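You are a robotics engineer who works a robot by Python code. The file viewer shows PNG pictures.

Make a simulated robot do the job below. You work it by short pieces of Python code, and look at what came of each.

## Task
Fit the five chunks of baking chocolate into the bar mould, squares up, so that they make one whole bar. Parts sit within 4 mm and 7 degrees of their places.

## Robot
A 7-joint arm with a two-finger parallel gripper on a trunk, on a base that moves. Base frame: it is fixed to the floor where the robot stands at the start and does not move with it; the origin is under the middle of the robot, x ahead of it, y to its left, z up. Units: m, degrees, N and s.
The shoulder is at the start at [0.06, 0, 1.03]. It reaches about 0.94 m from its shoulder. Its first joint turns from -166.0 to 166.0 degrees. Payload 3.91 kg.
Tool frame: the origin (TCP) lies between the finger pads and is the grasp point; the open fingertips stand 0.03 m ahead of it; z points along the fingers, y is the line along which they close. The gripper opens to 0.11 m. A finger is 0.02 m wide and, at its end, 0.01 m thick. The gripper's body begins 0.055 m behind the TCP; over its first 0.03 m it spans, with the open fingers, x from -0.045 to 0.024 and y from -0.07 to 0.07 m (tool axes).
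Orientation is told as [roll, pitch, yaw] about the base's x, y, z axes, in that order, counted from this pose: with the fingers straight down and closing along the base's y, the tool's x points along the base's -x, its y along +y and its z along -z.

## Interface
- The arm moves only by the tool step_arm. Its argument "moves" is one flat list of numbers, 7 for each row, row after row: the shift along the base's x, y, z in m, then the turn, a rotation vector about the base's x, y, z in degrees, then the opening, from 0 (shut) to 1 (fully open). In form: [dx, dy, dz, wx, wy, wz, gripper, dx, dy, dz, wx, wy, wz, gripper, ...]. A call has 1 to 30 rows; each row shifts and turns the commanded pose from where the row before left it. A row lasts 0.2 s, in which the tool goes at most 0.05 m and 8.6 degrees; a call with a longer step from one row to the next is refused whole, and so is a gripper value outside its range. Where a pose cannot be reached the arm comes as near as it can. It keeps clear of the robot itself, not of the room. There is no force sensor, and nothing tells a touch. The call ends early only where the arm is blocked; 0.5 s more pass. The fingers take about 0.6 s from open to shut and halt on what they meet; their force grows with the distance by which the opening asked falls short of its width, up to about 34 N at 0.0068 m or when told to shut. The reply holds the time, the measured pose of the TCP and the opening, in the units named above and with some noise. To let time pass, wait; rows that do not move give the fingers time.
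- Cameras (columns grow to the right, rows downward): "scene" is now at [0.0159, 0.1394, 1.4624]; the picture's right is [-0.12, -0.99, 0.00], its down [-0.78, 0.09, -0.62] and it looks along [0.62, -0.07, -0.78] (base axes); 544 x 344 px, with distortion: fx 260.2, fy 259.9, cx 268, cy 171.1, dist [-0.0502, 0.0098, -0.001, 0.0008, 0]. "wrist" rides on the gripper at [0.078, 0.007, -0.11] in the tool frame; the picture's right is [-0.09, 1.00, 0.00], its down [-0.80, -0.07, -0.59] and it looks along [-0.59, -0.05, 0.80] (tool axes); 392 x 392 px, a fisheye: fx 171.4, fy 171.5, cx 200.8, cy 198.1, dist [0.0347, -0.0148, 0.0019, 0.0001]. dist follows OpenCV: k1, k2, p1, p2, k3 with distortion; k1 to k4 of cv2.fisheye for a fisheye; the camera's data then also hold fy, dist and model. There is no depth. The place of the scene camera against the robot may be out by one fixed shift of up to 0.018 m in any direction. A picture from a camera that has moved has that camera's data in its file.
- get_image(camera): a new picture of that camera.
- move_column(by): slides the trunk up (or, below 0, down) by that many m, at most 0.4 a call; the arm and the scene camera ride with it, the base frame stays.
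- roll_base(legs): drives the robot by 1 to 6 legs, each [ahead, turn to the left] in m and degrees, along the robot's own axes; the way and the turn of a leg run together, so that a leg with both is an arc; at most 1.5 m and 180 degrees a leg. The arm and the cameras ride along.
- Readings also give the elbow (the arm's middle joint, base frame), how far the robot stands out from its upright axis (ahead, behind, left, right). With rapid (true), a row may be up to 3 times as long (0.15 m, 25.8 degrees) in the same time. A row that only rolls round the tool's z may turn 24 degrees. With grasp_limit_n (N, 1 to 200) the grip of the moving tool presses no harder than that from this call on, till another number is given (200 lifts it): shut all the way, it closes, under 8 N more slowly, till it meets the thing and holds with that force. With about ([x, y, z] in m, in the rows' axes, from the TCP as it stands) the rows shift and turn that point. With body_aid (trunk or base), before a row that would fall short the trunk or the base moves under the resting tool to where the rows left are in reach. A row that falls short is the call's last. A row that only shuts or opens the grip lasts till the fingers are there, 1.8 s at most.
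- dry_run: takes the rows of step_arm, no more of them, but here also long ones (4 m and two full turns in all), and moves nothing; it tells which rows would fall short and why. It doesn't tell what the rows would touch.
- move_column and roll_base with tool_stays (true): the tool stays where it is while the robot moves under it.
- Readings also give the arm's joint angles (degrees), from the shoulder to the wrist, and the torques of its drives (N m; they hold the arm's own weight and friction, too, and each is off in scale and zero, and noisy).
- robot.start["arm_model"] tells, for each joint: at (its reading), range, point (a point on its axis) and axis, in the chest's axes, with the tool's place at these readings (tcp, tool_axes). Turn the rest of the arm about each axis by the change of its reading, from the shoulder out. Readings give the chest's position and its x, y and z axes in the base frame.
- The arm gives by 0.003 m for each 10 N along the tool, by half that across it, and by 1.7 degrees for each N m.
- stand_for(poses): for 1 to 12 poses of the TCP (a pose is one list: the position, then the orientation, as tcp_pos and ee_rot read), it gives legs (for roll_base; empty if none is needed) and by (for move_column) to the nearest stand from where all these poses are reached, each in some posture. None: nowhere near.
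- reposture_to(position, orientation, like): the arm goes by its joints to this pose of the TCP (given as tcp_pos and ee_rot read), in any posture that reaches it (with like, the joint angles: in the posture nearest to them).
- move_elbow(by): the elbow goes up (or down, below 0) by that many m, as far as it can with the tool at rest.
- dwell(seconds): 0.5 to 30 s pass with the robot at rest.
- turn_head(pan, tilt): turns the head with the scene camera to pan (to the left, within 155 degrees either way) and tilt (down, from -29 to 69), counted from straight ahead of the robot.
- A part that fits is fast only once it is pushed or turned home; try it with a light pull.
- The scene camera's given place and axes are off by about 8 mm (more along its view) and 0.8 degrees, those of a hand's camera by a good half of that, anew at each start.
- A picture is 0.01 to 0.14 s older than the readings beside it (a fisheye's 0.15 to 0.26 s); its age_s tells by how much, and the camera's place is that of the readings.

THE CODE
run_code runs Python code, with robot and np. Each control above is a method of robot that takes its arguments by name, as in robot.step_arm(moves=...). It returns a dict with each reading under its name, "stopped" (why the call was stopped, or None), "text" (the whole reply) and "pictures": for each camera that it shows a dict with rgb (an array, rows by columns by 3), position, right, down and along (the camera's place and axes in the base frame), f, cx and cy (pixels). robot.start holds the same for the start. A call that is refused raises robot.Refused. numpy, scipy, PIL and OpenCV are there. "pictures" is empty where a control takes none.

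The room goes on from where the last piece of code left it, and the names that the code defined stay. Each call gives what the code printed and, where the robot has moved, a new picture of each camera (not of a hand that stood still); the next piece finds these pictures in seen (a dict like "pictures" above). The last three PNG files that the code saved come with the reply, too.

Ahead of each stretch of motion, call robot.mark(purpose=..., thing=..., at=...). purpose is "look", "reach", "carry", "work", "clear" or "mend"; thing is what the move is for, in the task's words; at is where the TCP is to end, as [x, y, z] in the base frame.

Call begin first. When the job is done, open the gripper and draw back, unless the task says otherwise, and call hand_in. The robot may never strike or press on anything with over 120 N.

Request:
begin()

```text
The code runs in /workdir/runs/start0.
t: 0.0
tcp_pos: [0.3595, 0.1997, 1.1176]
ee_rot: [0.0, 0.1, 0.0]
opening: 0.1102
joint angles: [-26.5, -2.7, 6.7, 113.6, 0.3, 69.1, 33.1]
joint torques: [-0.13, -7.54, -0.24, -5.31, 0.08, 0.0, -0.08]
elbow: [0.078, 0.0134, 1.4108]
trunk travel left (down, up): [-0.475, 0.135]
robot x, y, heading: [0.0001, -0.0012, -0.1]
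stands out: [0.414, 0.251, 0.269, 0.258]
chest position: [0.0003, 0.0001, 1.0303]
chest axes: [[1.0, 0.0, 0.0], [0.0, 1.0, -0.0001], [0.0, 0.0001, 1.0]]
head pan, tilt: [-6.6, 51.7]
at 0 s; pictures: scene, wrist
```

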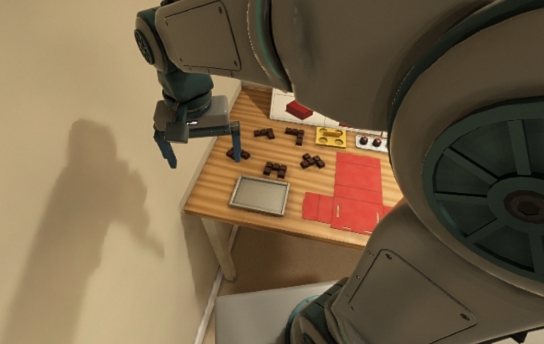

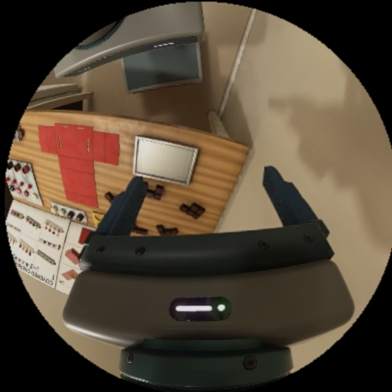

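```python
from PIL import Image
import cv2, json
S=robot.start
for k,v in S.items():
    if k not in('pictures',): print(k,':',v)
for c,p in S['pictures'].items():
    print(c,{k:v for k,v in p.items() if k!='rgb'},p['rgb'].shape)
def crop(rgb,box,s,name):
    im=Image.fromarray(rgb).crop(box); im=im.resize((im.width*s,im.height*s),Image.BICUBIC); im.save(name)
crop(S['pictures']['scene']['rgb'],(180,80,400,250),5,'a.png')
crop(S['pictures']['wrist']['rgb'],(60,100,270,270),5,'b.png')
```

```text
stopped : None
text : t: 0.0
tcp_pos: [0.3595, 0.1997, 1.1176]
ee_rot: [0.0, 0.1, 0.0]
opening: 0.1102
joint angles: [-26.5, -2.7, 6.7, 113.6, 0.3, 69.1, 33.1]
joint torques: [-0.13, -7.54, -0.24, -5.31, 0.08, 0.0, -0.08]
elbow: [0.078, 0.0134, 1.4108]
trunk travel left (down, up): [-0.475, 0.135]
robot x, y, heading: [0.0001, -0.0012, -0.1]
stands out: [0.414, 0.251, 0.269, 0.258]
chest position: [0.0003, 0.0001, 1.0303]
chest axes: [[1.0, 0.0, 0.0], [0.0, 1.0, -0.0001], [0.0, 0.0001, 1.0]]
head pan, tilt: [-6.6, 51.7]
t : 0.0
tcp_pos : [0.3595, 0.1997, 1.1176]
ee_rot : [0.0, 0.1, 0.0]
opening : 0.1102
joint angles : [-26.5, -2.7, 6.7, 113.6, 0.3, 69.1, 33.1]
joint torques : [-0.13, -7.54, -0.24, -5.31, 0.08, 0.0, -0.08]
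elbow : [0.078, 0.0134, 1.4108]
trunk travel left (down, up) : [-0.475, 0.135]
robot x, y, heading : [0.0001, -0.0012, -0.1]
stands out : [0.414, 0.251, 0.269, 0.258]
chest position : [0.0003, 0.0001, 1.0303]
chest axes : [[1.0, 0.0, 0.0], [0.0, 1.0, -0.0001], [0.0, 0.0001, 1.0]]
head pan, tilt : [-6.6, 51.7]
arm_model : {'at': [-26.48, -2.7, 6.74, 113.59, 0.34, 69.09, 33.09], 'range': [[-164.0, 164.0], [-84.0, 118.0], [-147.0, 147.0], [2.0, 147.0], [-164.0, 164.0], [-115.0, 115.0], [-172.0, 172.0]], 'point': [[0.06, -0.0001, -0.1599], [0.06, -0.0001, 0.0001], [0.0552, -0.0025, 0.1139], [0.0755, 0.0125, 0.3814], [0.1744, 0.0772, 0.3768], [0.3606, 0.1986, 0.2918], [0.3606, 0.1986, 0.2218]], 'axis': [[0.0, 0.0001, -1.0], [-0.4458, 0.8951, 0.0001], [-0.0422, -0.0211, 0.9989], [-0.5478, 0.8366, -0.0054], [0.7826, 0.5101, -0.3568], [-0.546, 0.8378, 0.0001], [0.0, 0.0001, -1.0]], 'slides': [False, False, False, False, False, False, False], 'tcp': [0.3606, 0.1986, 0.0868], 'tool_axes': [[-1.0, 0.0, 0.0], [0.0, 1.0, 0.0001], [0.0, 0.0001, -1.0]]}
scene {'position': array([0.0159, 0.1394, 1.4624]), 'right': array([-1.156e-01, -9.933e-01,  1.000e-04]), 'down': array([-0.7796,  0.0907, -0.6197]), 'along': array([ 0.6155, -0.0717, -0.7849]), 'f': 260.2, 'cx': 268.0, 'cy': 171.1, 'fy': 259.9, 'dist': array([-0.0502,  0.0098, -0.001 ,  0.0008,  0.    ]), 'model': 'radial', 'age_s': 0.08} (344, 544, 3)
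wrist {'position': array([0.282 , 0.2059, 1.2258]), 'right': array([ 0.0872,  0.9962, -0.0013]), 'down': array([ 0.8023, -0.0695,  0.5929]), 'along': array([ 0.5906, -0.0527, -0.8053]), 'f': 171.4, 'cx': 200.8, 'cy': 198.1, 'fy': 171.5, 'dist': array([ 0.0347, -0.0148,  0.0019,  0.0001]), 'model': 'fisheye', 'age_s': 0.166} (392, 392, 3)
at 0 s; pictures: a.png, b.png
```

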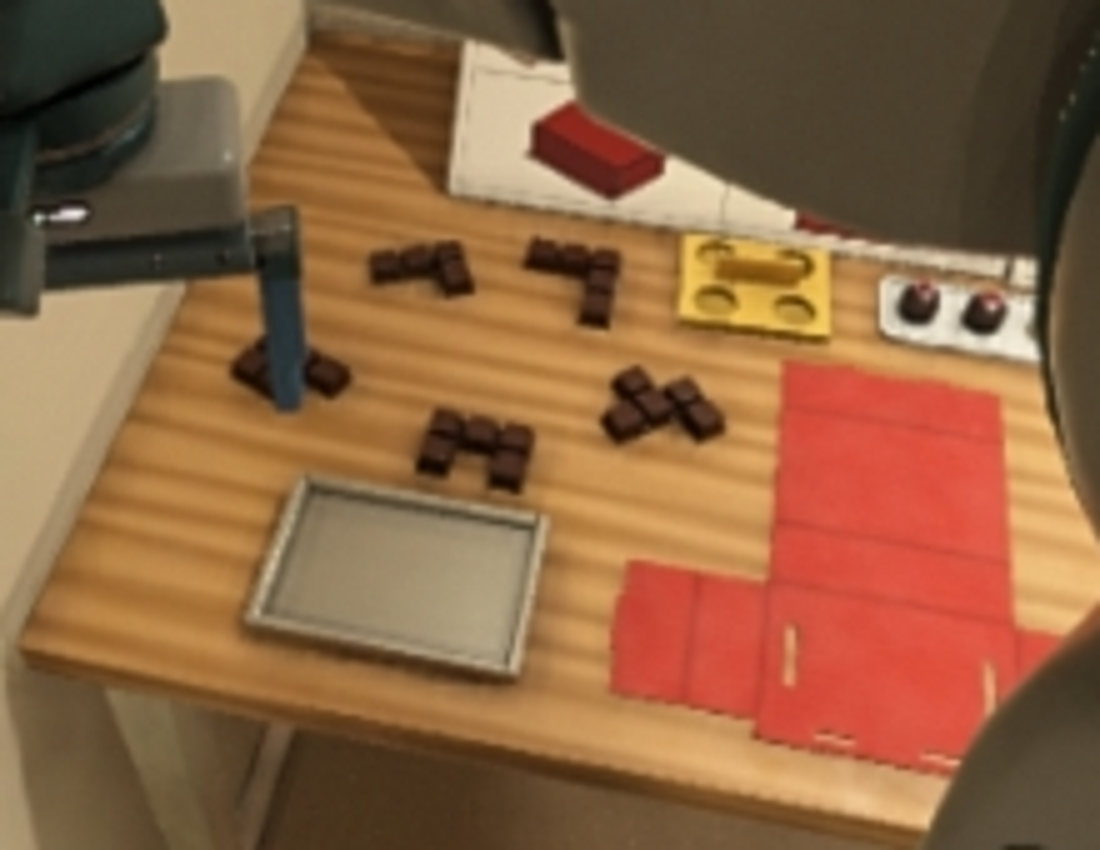

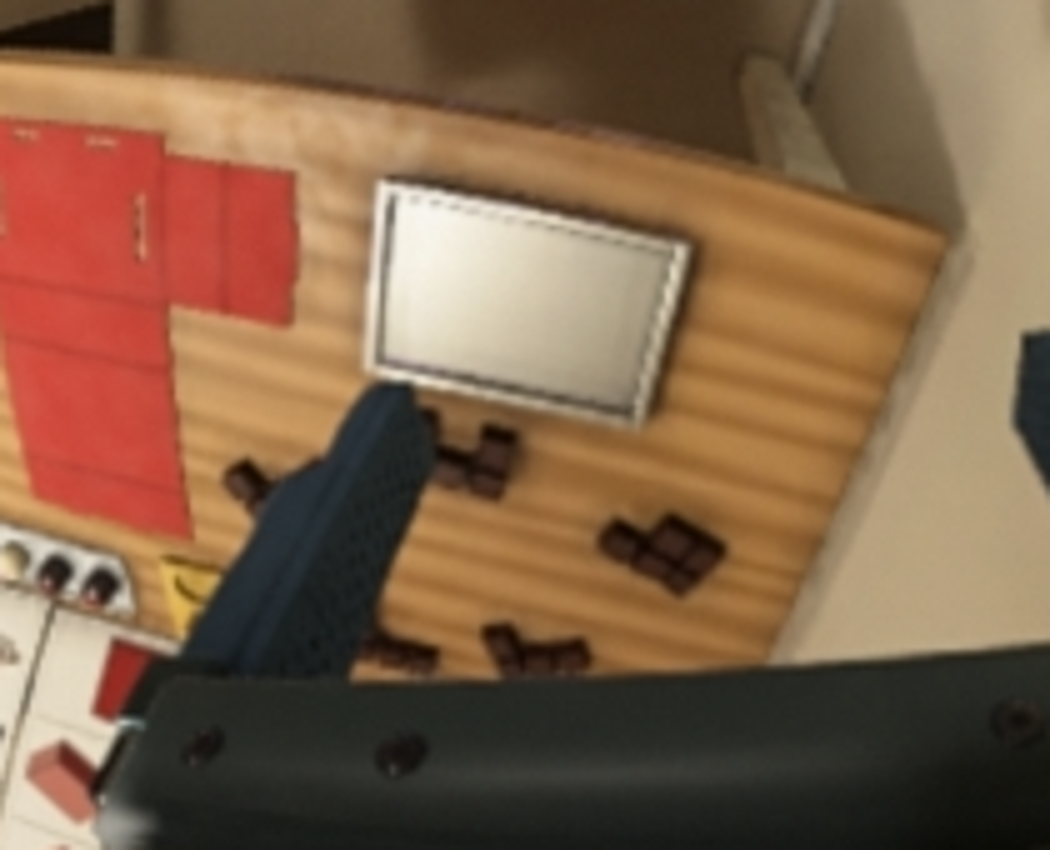

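```python
from scipy.spatial.transform import Rotation as Rot
from scipy.optimize import least_squares
np.set_printoptions(precision=4,suppress=True,linewidth=160)
def K(p): return np.array([[p['f'],0,p['cx']],[0,p['fy'],p['cy']],[0,0,1.]])
def camR(p):
    R=np.array([p['right'],p['down'],p['along']],float).T
    u,s,v=np.linalg.svd(R); return u@v
def ray(p,uv):
    uv=np.array(uv,float).reshape(-1,1,2)
    if p['model']=='fisheye':
        x=(uv[:,0,0]-p['cx'])/p['f']; y=(uv[:,0,1]-p['cy'])/p['fy']
        td=np.hypot(x,y); t=td.copy(); k=p['dist']
        for i in range(20):
            t=td/(1+k[0]*t**2+k[1]*t**4+k[2]*t**6+k[3]*t**8)
        s=np.sin(t)/np.maximum(td,1e-9)
        d=np.c_[x*s,y*s,np.cos(t)]
    else:
        n=cv2.undistortPoints(uv,K(p),np.array(p['dist'])).reshape(-1,2)
        d=np.c_[n,np.ones(len(n))]
    d=d@camR(p).T
    return d/np.linalg.norm(d,axis=1,keepdims=True)
def proj(p,P):
    P=np.array(P,float).reshape(-1,3)
    c=(P-p['position'])@camR(p)
    if p['model']=='fisheye':
        r=np.hypot(c[:,0],c[:,1]); t=np.arctan2(r,c[:,2]); k=p['dist']
        td=t*(1+k[0]*t**2+k[1]*t**4+k[2]*t**6+k[3]*t**8)
        s=td/np.maximum(r,1e-12)
        return np.c_[p['cx']+p['f']*c[:,0]*s,p['cy']+p['fy']*c[:,1]*s]
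    x=c[:,0]/c[:,2]; y=c[:,1]/c[:,2]; r2=x*x+y*y; k1,k2,p1,p2,k3=p['dist']
    g=1+k1*r2+k2*r2**2+k3*r2**3
    return np.c_[p['cx']+p['f']*(x*g+2*p1*x*y+p2*(r2+2*x*x)),p['cy']+p['fy']*(y*g+p1*(r2+2*y*y)+2*p2*x*y)]
def onz(p,uv,z):
    d=ray(p,uv); t=(z-p['position'][2])/d[:,2]
    return p['position']+d*t[:,None]
def tri(obs):
    A=np.zeros((3,3));b=np.zeros(3)
    for p,uv in obs:
        d=ray(p,uv)[0]; M=np.eye(3)-np.outer(d,d); A+=M;b+=M@p['position']
    X=np.linalg.solve(A,b)
    return X,[np.round(proj(p,X)[0]-uv,1) for p,uv in obs]
s0=S['pictures']['scene']; w0=S['pictures']['wrist']
sa=lambda x,y:np.array([180+(x+.5)/5-.5,80+(y+.5)/5-.5])
wb=lambda x,y:np.array([60+(x+.5)/5-.5,100+(y+.5)/5-.5])
for n,a,b in [('m near left',(245,620),(692,242)),('m near right',(521,674),(380,180)),('m far right',(549,514),(364,372)),('m far left',(303,476),(642,427)),('table corner',(20,648),(948,236)),('red',(627,561),(293,325)),('red2',(612,690),(297,172)),('red3',(783,361),(192,538)),('red4',(755,737),(164,133))]:
    print(n,tri([(s0,sa(*a)),(w0,wb(*b))]))
def ortho(p,z,x0,x1,y0,y1,res=0.0005,name=None):
    xs=np.arange(x1,x0,-res); ys=np.arange(y1,y0,-res)
    X,Y=np.meshgrid(xs,ys,indexing='ij')
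    uv=proj(p,np.c_[X.ravel(),Y.ravel(),np.full(X.size,z)]).astype(np.float32).reshape(*X.shape,2)
    im=cv2.remap(p['rgb'],uv[...,0],uv[...,1],cv2.INTER_CUBIC)
    if name: Image.fromarray(im).save(name)
    return im
```

```text
m near left (array([0.416 , 0.1962, 0.8294]), [array([ 3.3, -2.5]), array([ 3.9, -2.9])])
m near right (array([0.3631, 0.0492, 0.8339]), [array([ 2.2, -3.1]), array([ 2.6, -3.5])])
m far right (array([0.4511, 0.0231, 0.8596]), [array([ 1.2, -3.1]), array([ 1.5, -3.5])])
m far left (array([0.4966, 0.1605, 0.8588]), [array([ 1.9, -3.3]), array([ 2.3, -3.9])])
table corner (array([0.4587, 0.347 , 0.7414]), [array([ 3.6, -0.4]), array([ 3.6, -0.3])])
red (array([ 0.4295, -0.0212,  0.8358]), [array([ 1.3, -3.2]), array([ 1.6, -3.5])])
red2 (array([ 0.3537, -0.0003,  0.8215]), [array([ 1.9, -3. ]), array([ 2.2, -3.2])])
red3 (array([ 0.5571, -0.145 ,  0.8504]), [array([ 0.2, -2. ]), array([ 0.3, -2. ])])
red4 (array([ 0.316 , -0.0713,  0.8227]), [array([ 1.8, -3.1]), array([ 2. , -3.2])])
at 0 s; pictures: none, as the robot has not moved
```

```python
a=ortho(s0,0.80,0.28,0.78,-0.15,0.40,0.001); b=ortho(w0,0.80,0.28,0.78,-0.15,0.40,0.001)
Image.fromarray(np.hstack([a,b])).resize((1650,750),Image.BICUBIC).save('a.png')
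for z in (0.75,0.78,0.80,0.83):
    A=onz(s0,[sa(245,620),sa(521,674),sa(549,514),sa(303,476)],z); B=onz(w0,[wb(692,242),wb(380,180),wb(364,372),wb(642,427)],z)
    print(z,A.mean(0),B.mean(0),np.linalg.norm(A-np.roll(A,1,0),axis=1),np.linalg.norm(B-np.roll(B,1,0),axis=1))
Image.fromarray(s0['rgb']).resize((1632,1032),Image.BICUBIC).save('b.png')
Image.fromarray(w0['rgb']).resize((1176,1176),Image.BICUBIC).save('c.png')
```

```text
0.75 [0.4862 0.1099 0.75  ] [0.482  0.0711 0.75  ] [0.1193 0.1784 0.1242 0.1713] [0.1314 0.1876 0.1325 0.1884]
0.78 [0.4664 0.1111 0.78  ] [0.4694 0.0796 0.78  ] [0.1143 0.1709 0.1189 0.164 ] [0.1232 0.1757 0.1241 0.1765]
0.8 [0.4532 0.1119 0.8   ] [0.4609 0.0853 0.8   ] [0.1109 0.1659 0.1155 0.1592] [0.1176 0.1679 0.1185 0.1686]
0.83 [0.4334 0.1132 0.83  ] [0.4483 0.0938 0.83  ] [0.1059 0.1584 0.1102 0.152 ] [0.1093 0.156  0.1102 0.1567]
at 0 s; pictures: a.png, b.png, c.png
```

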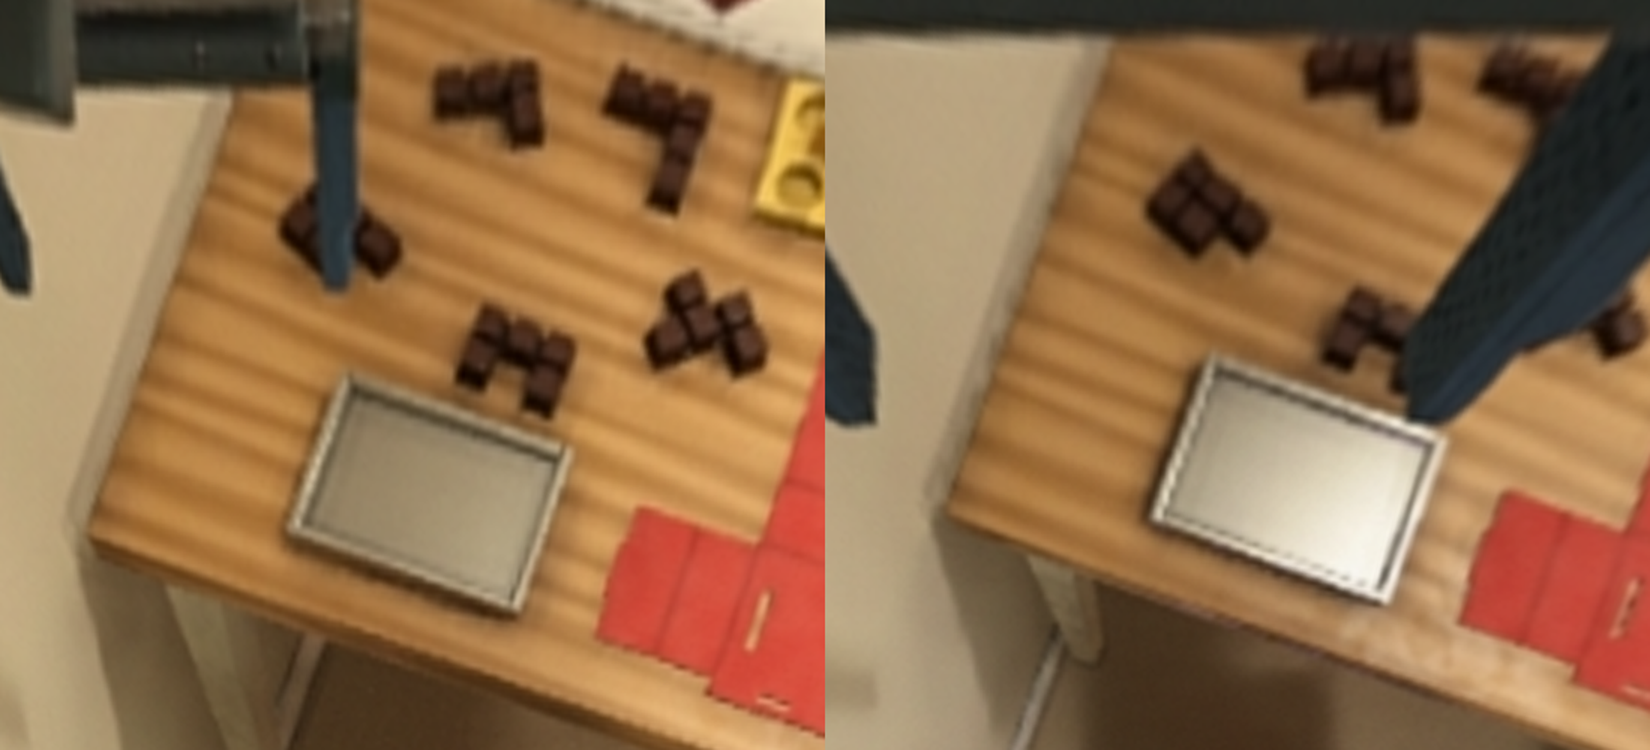

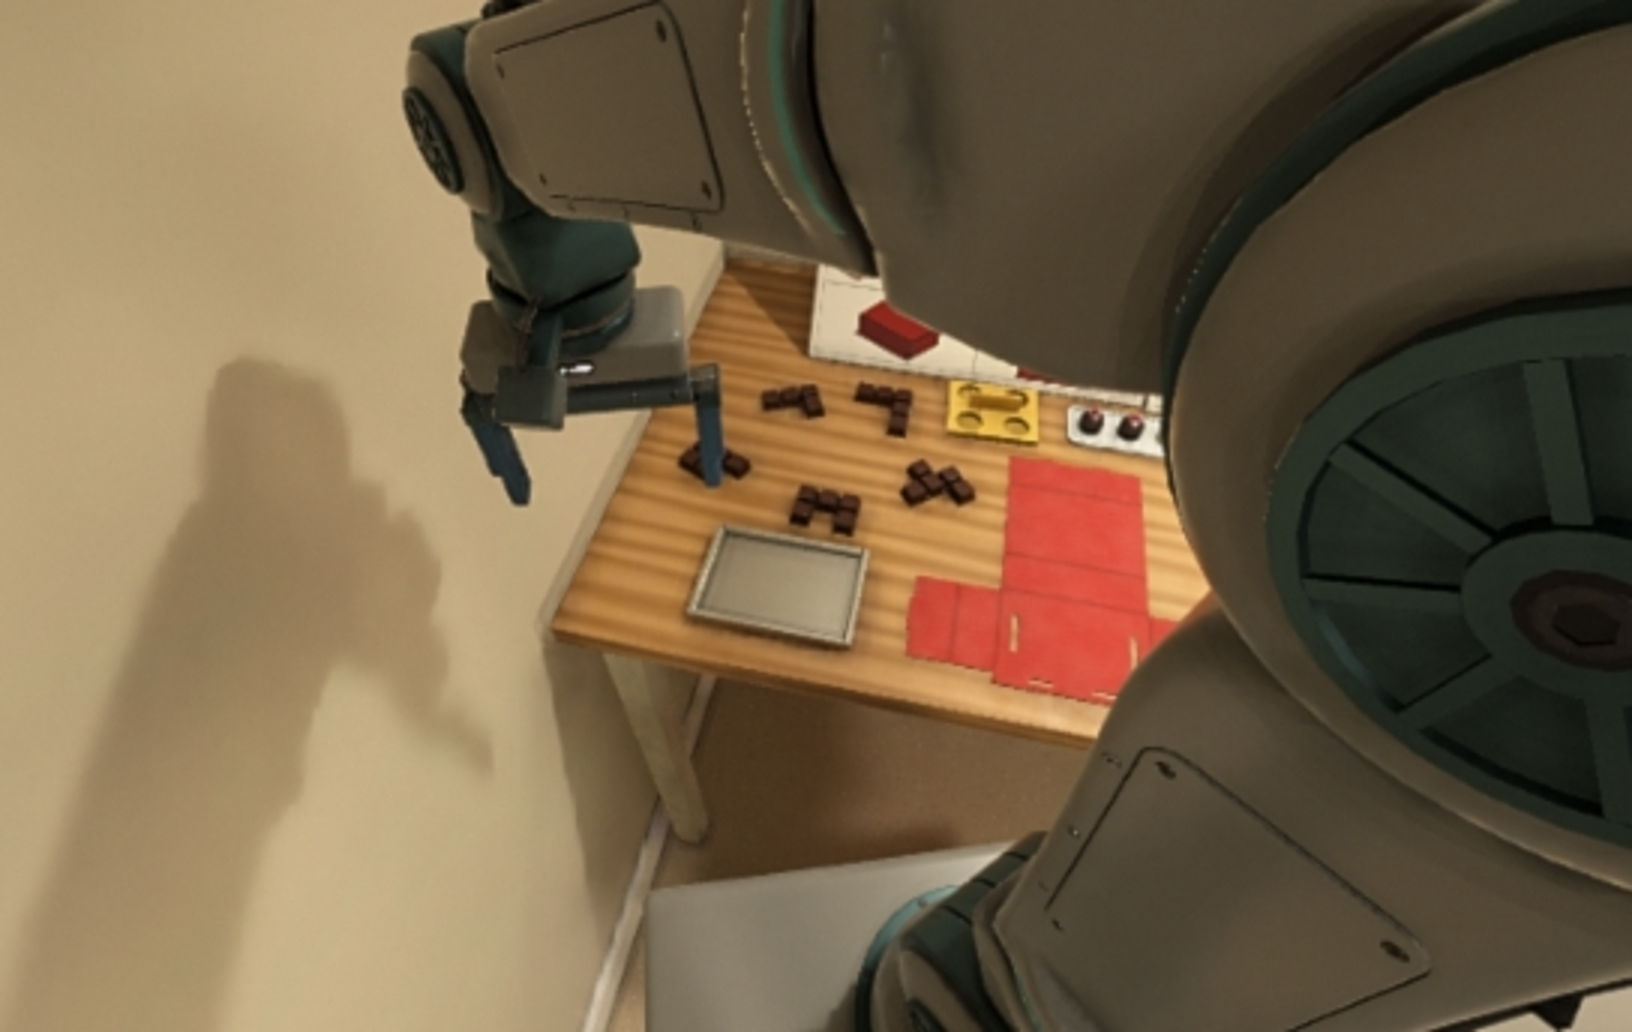

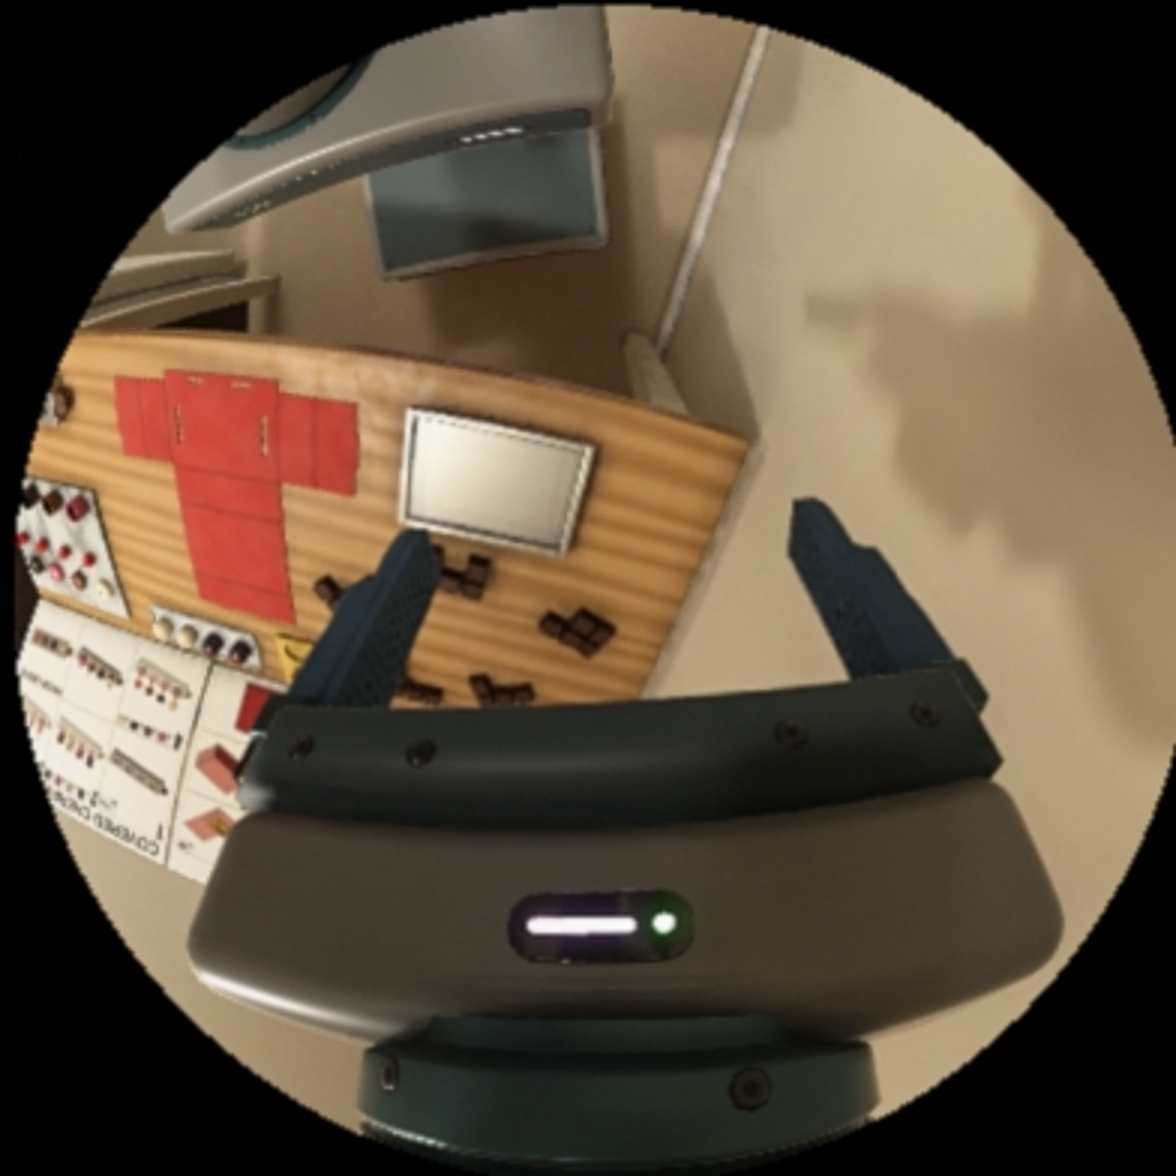

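```python
PIECES={'F':[(1,0),(1,1),(1,2),(0,1),(2,2)],'L':[(0,0),(0,1),(0,2),(1,2)],'V':[(0,0),(0,1),(0,2),(1,2),(2,2)],'U':[(0,0),(0,1),(0,2),(1,0),(1,2)],'P':[(0,0),(0,1),(0,2),(1,0),(1,1)]}
def rotc(c,k): # k quarter turns counter-clockwise seen from above (rows down, cols right)
    for _ in range(k%4): c=[(-b,a) for a,b in c]
    return c
def solve(P,H=4,W=6):
    out=[]
    def rec(grid,left,pl):
        if not left: out.append(dict(pl)); return
        e=next((r,c) for r in range(H) for c in range(W) if (r,c) not in grid)
        for n in left:
            for k in range(4):
                c=rotc(P[n],k); m=min(c); c=[(a-m[0]+e[0],b-m[1]+e[1]) for a,b in c]
                if all(0<=a<H and 0<=b<W and (a,b) not in grid for a,b in c):
                    rec(grid|set(c),[x for x in left if x!=n],pl+[(n,(k,c))])
    rec(set(),list(P),[]); return out
sols=solve(PIECES)
for s in sols:
    g=[['.']*6 for _ in range(4)]
    for n,(k,c) in s.items():
        for a,b in c: g[a][b]=n
    print('\n'.join(''.join(r) for r in g),{n:v[0] for n,v in s.items()},'\n')
for i in range(3):
    r=robot.get_image(camera='wrist'); print({k:v for k,v in r.items() if k not in('pictures','text')})
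print(r['pictures']['wrist']['position'],r['pictures']['wrist']['along'])
```

```text
VVVLLL
VFUUPL
VFFUPP
FFUUPP {'V': 1, 'L': 0, 'F': 3, 'U': 3, 'P': 1} 

PPUUFF
PPUFFV
LPUUFV
LLLVVV {'P': 3, 'U': 1, 'F': 1, 'V': 3, 'L': 2} 

{'stopped': None, 'taken': ''}
{'stopped': None, 'taken': ''}
{'stopped': None, 'taken': ''}
[0.282  0.2059 1.2258] [ 0.5906 -0.0527 -0.8053]
at 0 s; pictures: none, as the robot has not moved
```

```python
R0=np.diag([-1.,1.,-1.])
def Rtool(rpy): return Rot.from_euler('xyz',rpy,degrees=True).as_matrix()@R0
cmd={'p':np.array(S['tcp_pos'],float),'R':Rtool(S['ee_rot']),'g':1.0}
LOG=[]; last=S
def rows_for(wps,v=0.04,w=7.5,start=None):
    """wps: list of (pos, rpy or R, grip[, nrows]); straight legs with eased speed over the whole"""
    st=start or cmd
    p,R,g=st['p'].copy(),st['R'].copy(),st['g']; rows=[]
    for wp in wps:
        p1=np.array(wp[0],float); R1=np.array(wp[1],float); R1=R1 if R1.ndim==2 else Rtool(R1); g1=wp[2]
        rv=Rot.from_matrix(R1@R.T).as_rotvec(degrees=True); d=p1-p
        n=max(1,int(np.ceil(np.linalg.norm(d)/v-1e-9)),int(np.ceil(np.linalg.norm(rv)/w-1e-9)),wp[3] if len(wp)>3 else 1)
        for i in range(n): rows.append(list(d/n)+list(rv/n)+[float(np.clip(g+(g1-g)*(i+1)/n,0,1))])
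        p,R,g=p1,R1,g1
    return rows,{'p':p,'R':R,'g':g}
def show(r):
    print({k:r[k] for k in('t','tcp_pos','ee_rot','opening','stopped','joint angles','joint torques') if k in r})
def go(wps,v=0.04,w=7.5,**kw):
    global last
    rows,end=rows_for(wps,v,w)
    for i in range(0,len(rows),30):
        r=robot.step_arm(moves=[float(x) for row in rows[i:i+30] for x in row],**kw); last=r
        if r['stopped']:
            print('STOPPED',r['text']); cmd.update(p=np.array(r['tcp_pos']),R=Rtool(r['ee_rot']),g=rows[min(i+29,len(rows)-1)][6]); return r
    cmd.update(end); show(r); return r
def dry(wps,start=None):
    rows,end=rows_for(wps,v=4,w=170,start=start)
    return robot.dry_run(moves=[float(x) for row in rows for x in row])['text']
def snap(cam='wrist',n=6):
    ps=[robot.get_image(camera=cam)['pictures'][cam] for i in range(n)]
    p=dict(ps[-1]); p['rgb']=np.clip(np.mean([q['rgb'].astype(float) for q in ps],0).round(),0,255).astype(np.uint8)
    for k in('position','right','down','along'): p[k]=np.mean([q[k] for q in ps],0)
    p['tcp']=np.array(last['tcp_pos']); p['rot']=np.array(last['ee_rot']); p['opening']=last['opening']; p['cmd']={k:np.copy(v) for k,v in cmd.items()}
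    return p
W=[snap()]; SC=[snap('scene')]
print(dry([([0.575,0.04,0.975],[0,0,-19],1)]))
robot.mark(purpose='look',thing='chunks of baking chocolate and bar mould',at=[0.575,0.04,0.975])
r=go([([0.575,0.04,0.975],[0,0,-19],1)])
W.append(snap()); SC.append(snap('scene'))
Image.fromarray(W[-1]['rgb']).resize((1176,1176),Image.BICUBIC).save('a.png')
```

```text
every row is in reach
{'t': 2.1, 'tcp_pos': [0.575, 0.0396, 0.974], 'ee_rot': [0.1, 0.0, -18.6], 'opening': 0.1102, 'stopped': None, 'joint angles': [-8.4, 27.6, -5.4, 97.5, 3.2, 55.0, 20.4], 'joint torques': [-0.13, -15.43, -0.85, -5.27, 0.03, -0.08, -0.15]}
at 2 s; pictures: scene, wrist, a.png
```

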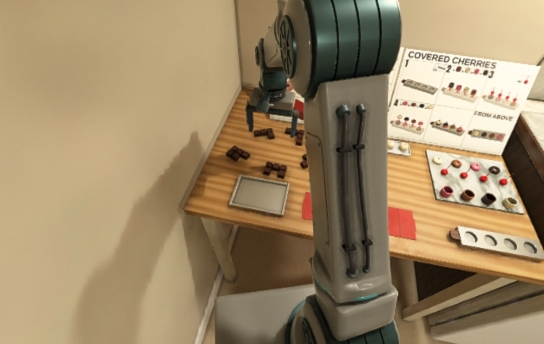

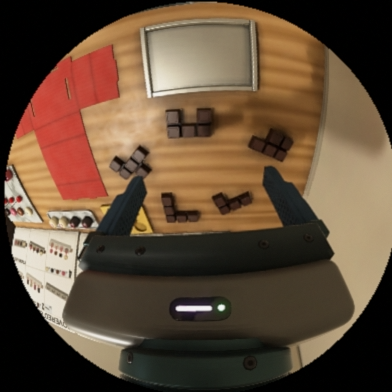

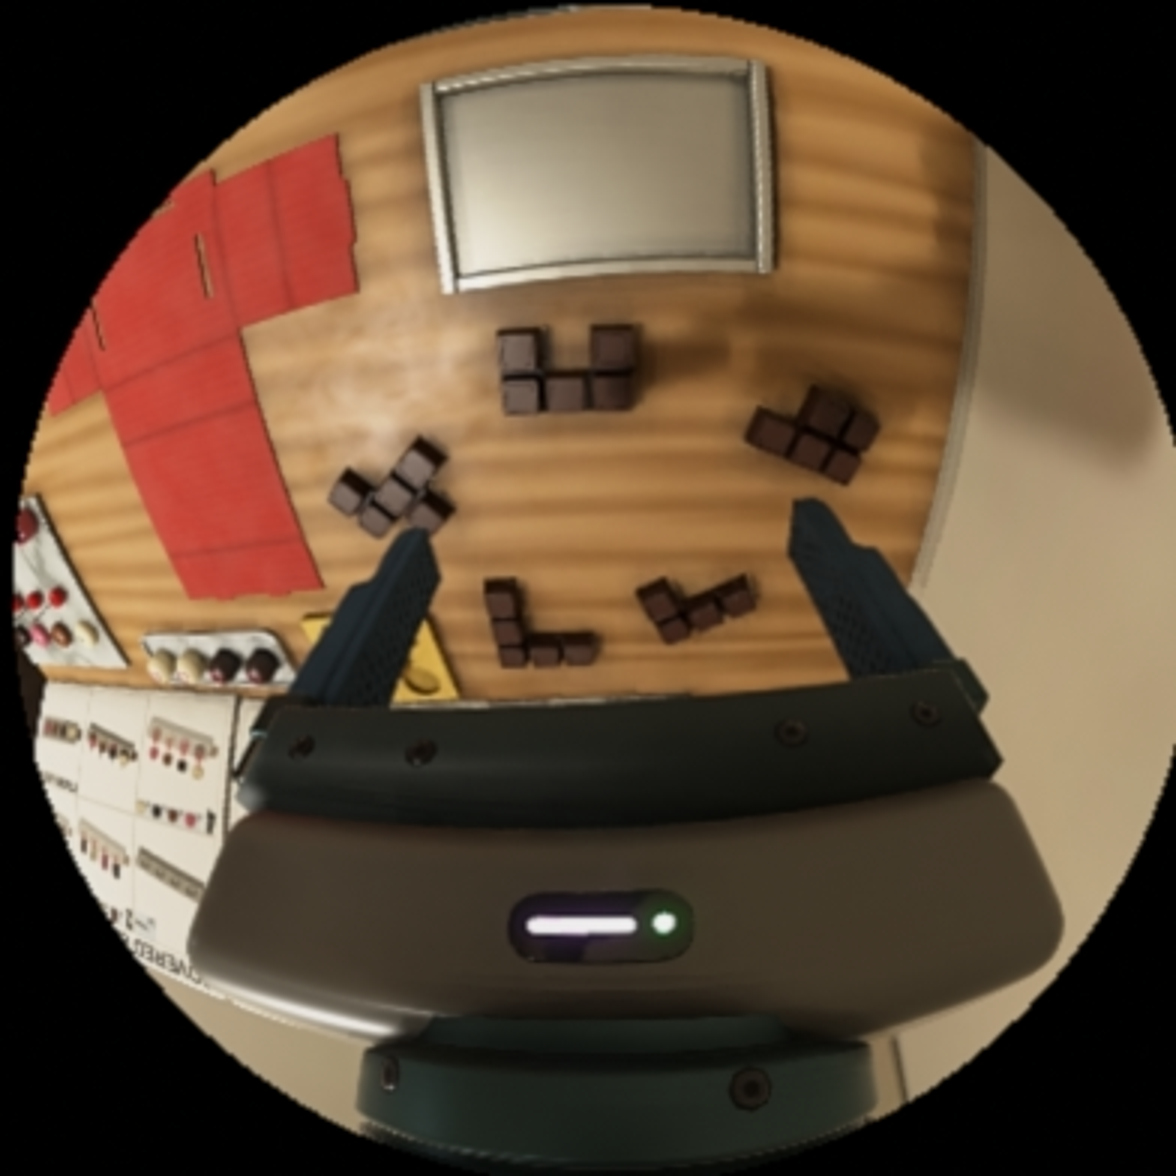

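```python
w1=W[1]; w0=W[0]
def gam(rgb,g=0.55): return (255*(rgb/255.)**g).astype(np.uint8)
c3=lambda x,y:np.array([(x+.5)/3-.5,(y+.5)/3-.5])
for n,a,b in [('m near left',(764,60),(692,242)),('m near right',(420,84),(380,180)),('m far right',(443,294),(364,372)),('m far left',(773,272),(642,427)),('red',(358,292),(293,325)),('red2',(335,134),(297,172)),('red3',(324,588),(192,538)),('red4',(213,169),(164,133)),('red5',(241,328),(170,306))]:
    print(n,tri([(w1,c3(*a)),(w0,wb(*b))]))
crop(gam(w1['rgb']),(100,95,200,195),10,'a.png')
crop(gam(w1['rgb']),(155,95,305,235),8,'b.png')
crop(w1['rgb'],(130,10,270,110),9,'c.png')
print(np.std(robot.get_image(camera='wrist')['pictures']['wrist']['rgb'].astype(float)[100:200,100:300]-w1['rgb'][100:200,100:300]))
for i in range(4):
    q=robot.get_image(camera='wrist')['pictures']['wrist']; print(q['position'],q['along'],q['right'],q['age_s'])
```

```text
m near left (array([0.4285, 0.1864, 0.8147]), [array([-0.7, -0.2]), array([0.4, 0.2])])
m near right (array([0.3746, 0.0325, 0.8152]), [array([ 0.1, -0. ]), array([-0.1, -0. ])])
m far right (array([ 0.4825, -0.0078,  0.8137]), [array([ 0.1, -0. ]), array([-0., -0.])])
m far left (array([0.537 , 0.1479, 0.8131]), [array([-1.1, -0.5]), array([0.5, 0.4])])
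red (array([ 0.4541, -0.054 ,  0.797 ]), [array([ 0.7, -0.2]), array([-0.4,  0. ])])
red2 (array([ 0.3648, -0.0212,  0.7996]), [array([ 0.5, -0.1]), array([-0.3,  0. ])])
red3 (array([ 0.6101, -0.2082,  0.7916]), [array([ 0.5, -0.4]), array([-0.3,  0.2])])
red4 (array([ 0.3253, -0.0979,  0.7986]), [array([ 0.2, -0.1]), array([-0.1,  0. ])])
red5 (array([ 0.4266, -0.1311,  0.8021]), [array([ 0.3, -0.2]), array([-0.2,  0.1])])
4.723132150473172
[0.5046 0.07   1.0848] [ 0.5456 -0.2366 -0.8039] [0.4015 0.9159 0.0029] 0.156
[0.5046 0.07   1.0848] [ 0.5456 -0.2366 -0.8039] [0.4015 0.9159 0.0029] 0.156
[0.5046 0.07   1.0848] [ 0.5456 -0.2366 -0.8039] [0.4015 0.9159 0.0029] 0.156
[0.5046 0.07   1.0848] [ 0.5456 -0.2366 -0.8039] [0.4015 0.9159 0.0029] 0.156
at 2 s; pictures: a.png, b.png, c.png
```

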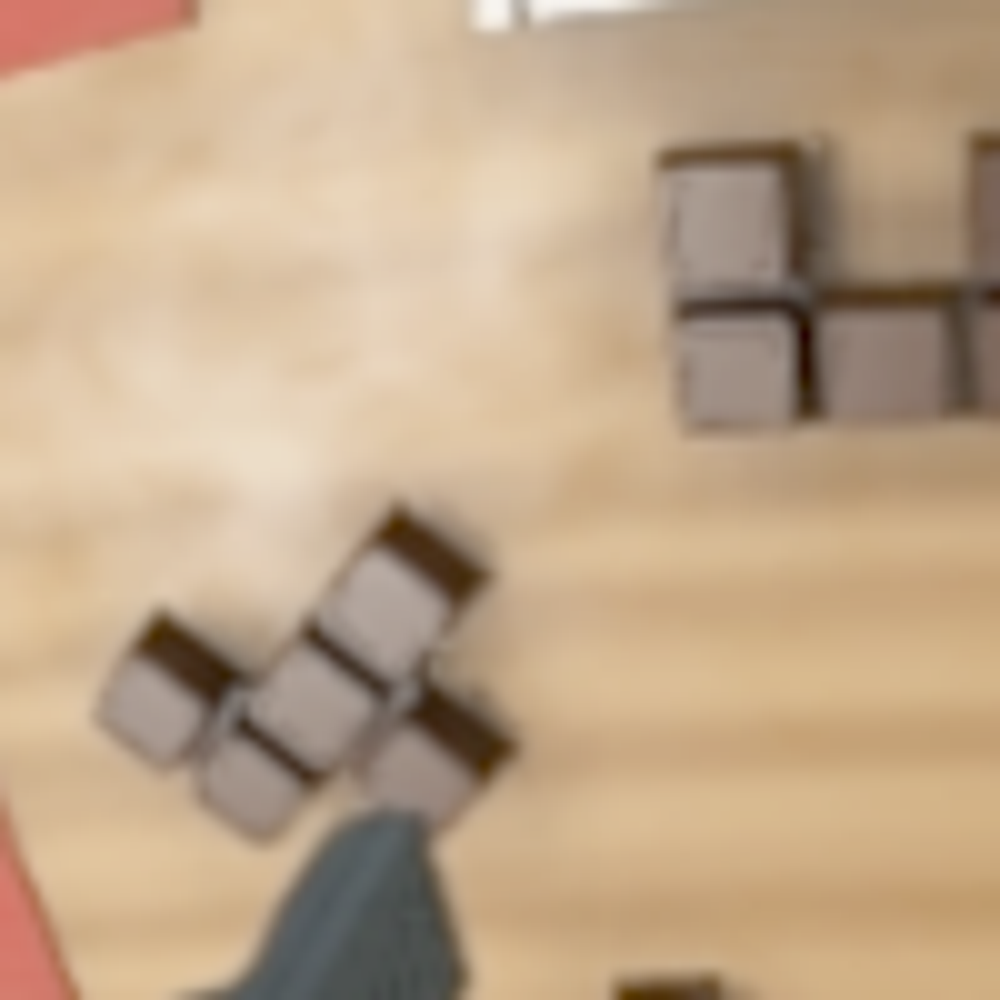

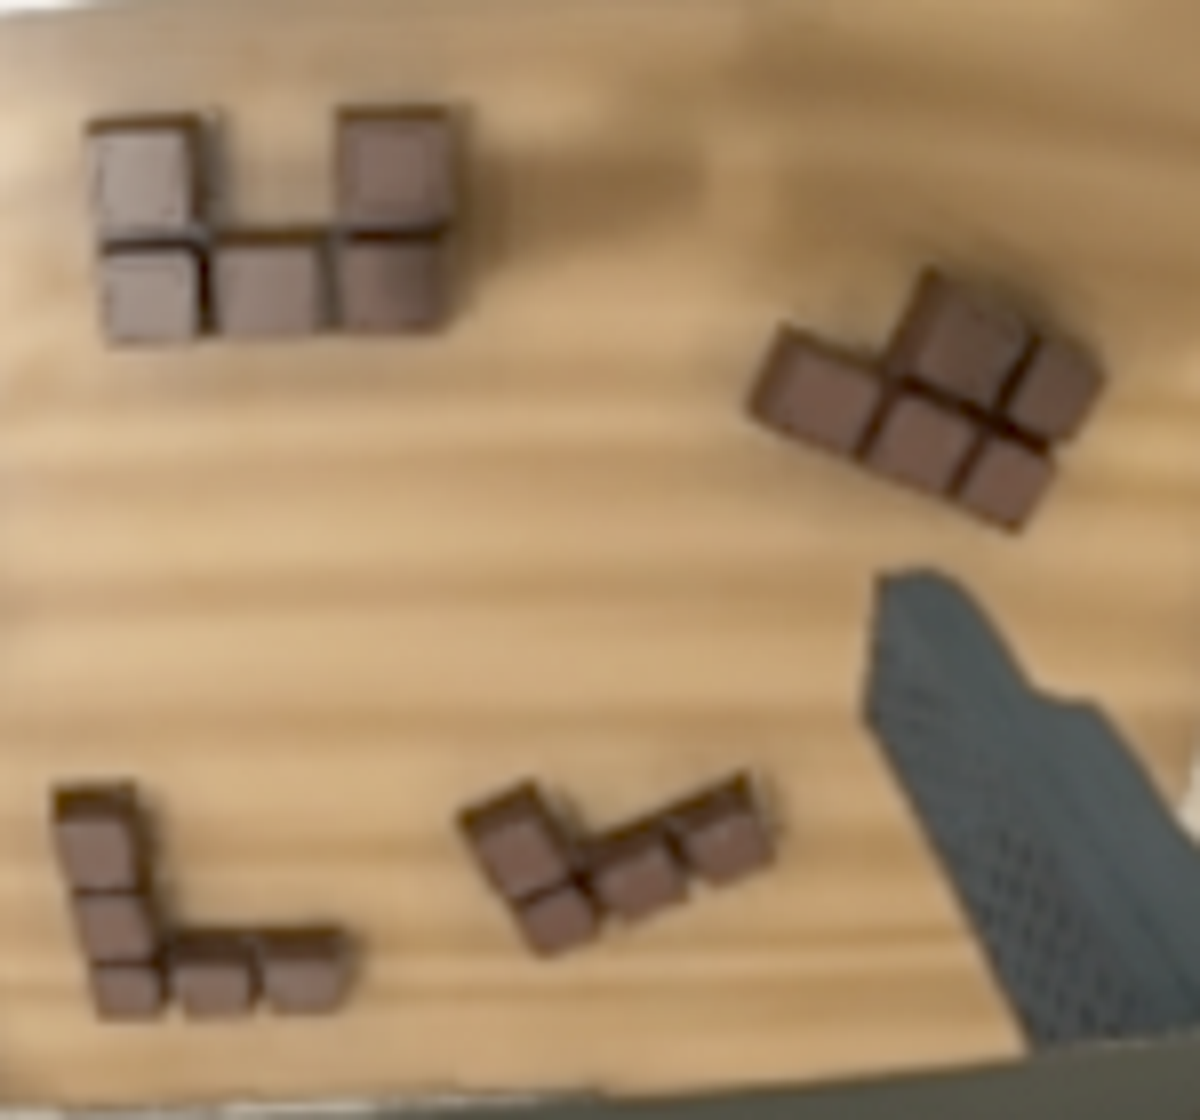

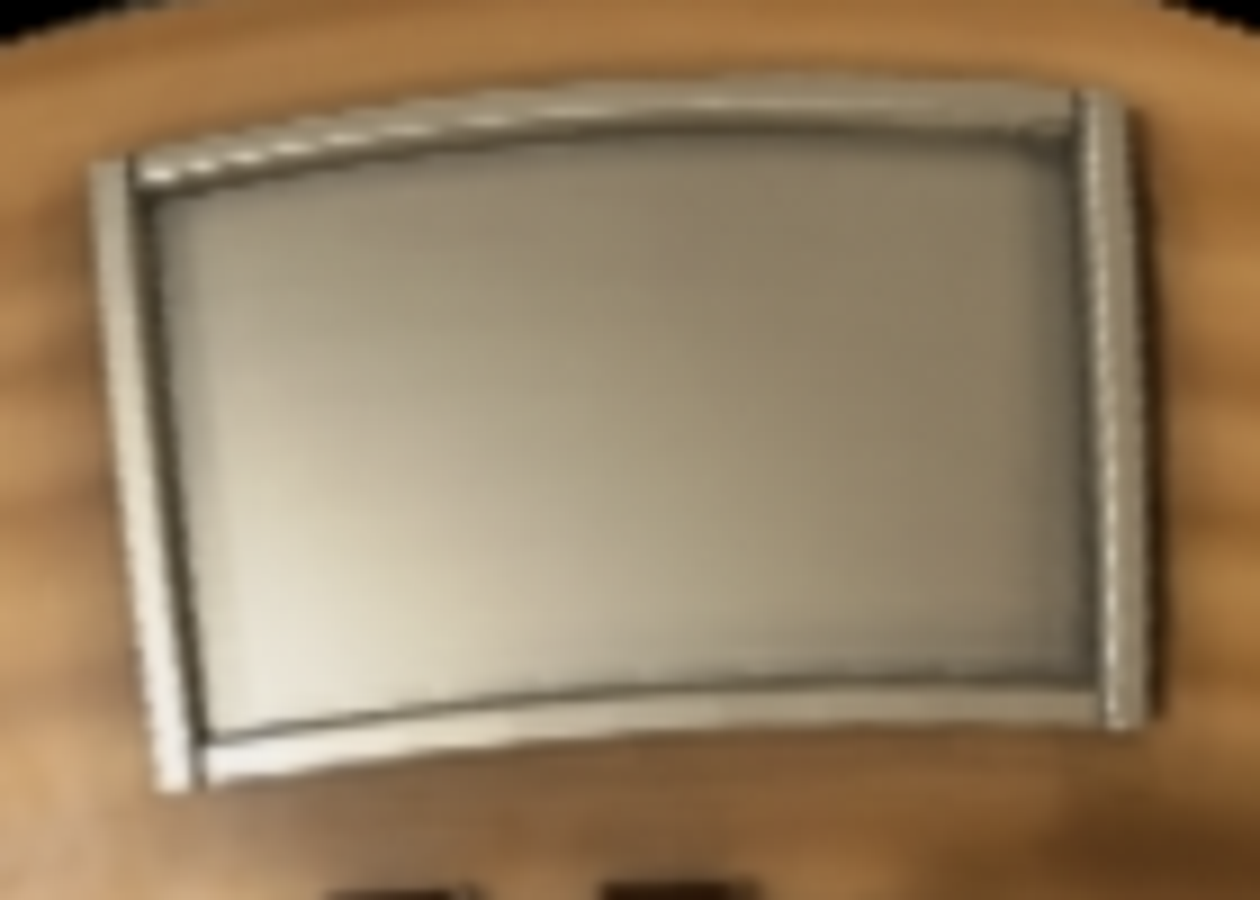

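```python
def orthoR(p,z,c,yaw,hu,hv,res=0.0002,g=0.55):
    a=np.radians(yaw); eu=np.array([np.cos(a),np.sin(a)]); ev=np.array([-np.sin(a),np.cos(a)])
    us=np.arange(hu,-hu,-res); vs=np.arange(hv,-hv,-res)
    U,V=np.meshgrid(us,vs,indexing='ij')
    XY=np.array(c)[:2]+U[...,None]*eu+V[...,None]*ev
    uv=proj(p,np.c_[XY.reshape(-1,2),np.full(U.size,z)]).astype(np.float32).reshape(*U.shape,2)
    im=cv2.remap(gam(p['rgb'],g),uv[...,0],uv[...,1],cv2.INTER_CUBIC)
    return im
W[1]=w1=snap(n=16)
Image.fromarray(orthoR(w1,0.815,[0.65,0.02],-19,0.14,0.19,0.00025)).save('a.png')
Image.fromarray(orthoR(w1,0.814,[0.456,0.09],-19,0.08,0.1,0.0002,0.9)).save('b.png')
sc=snap('scene',12); SC[1]=sc
crop(gam(sc['rgb']),(215,115,315,225),10,'c.png')
```

```text
at 2 s; pictures: a.png, b.png, c.png
```

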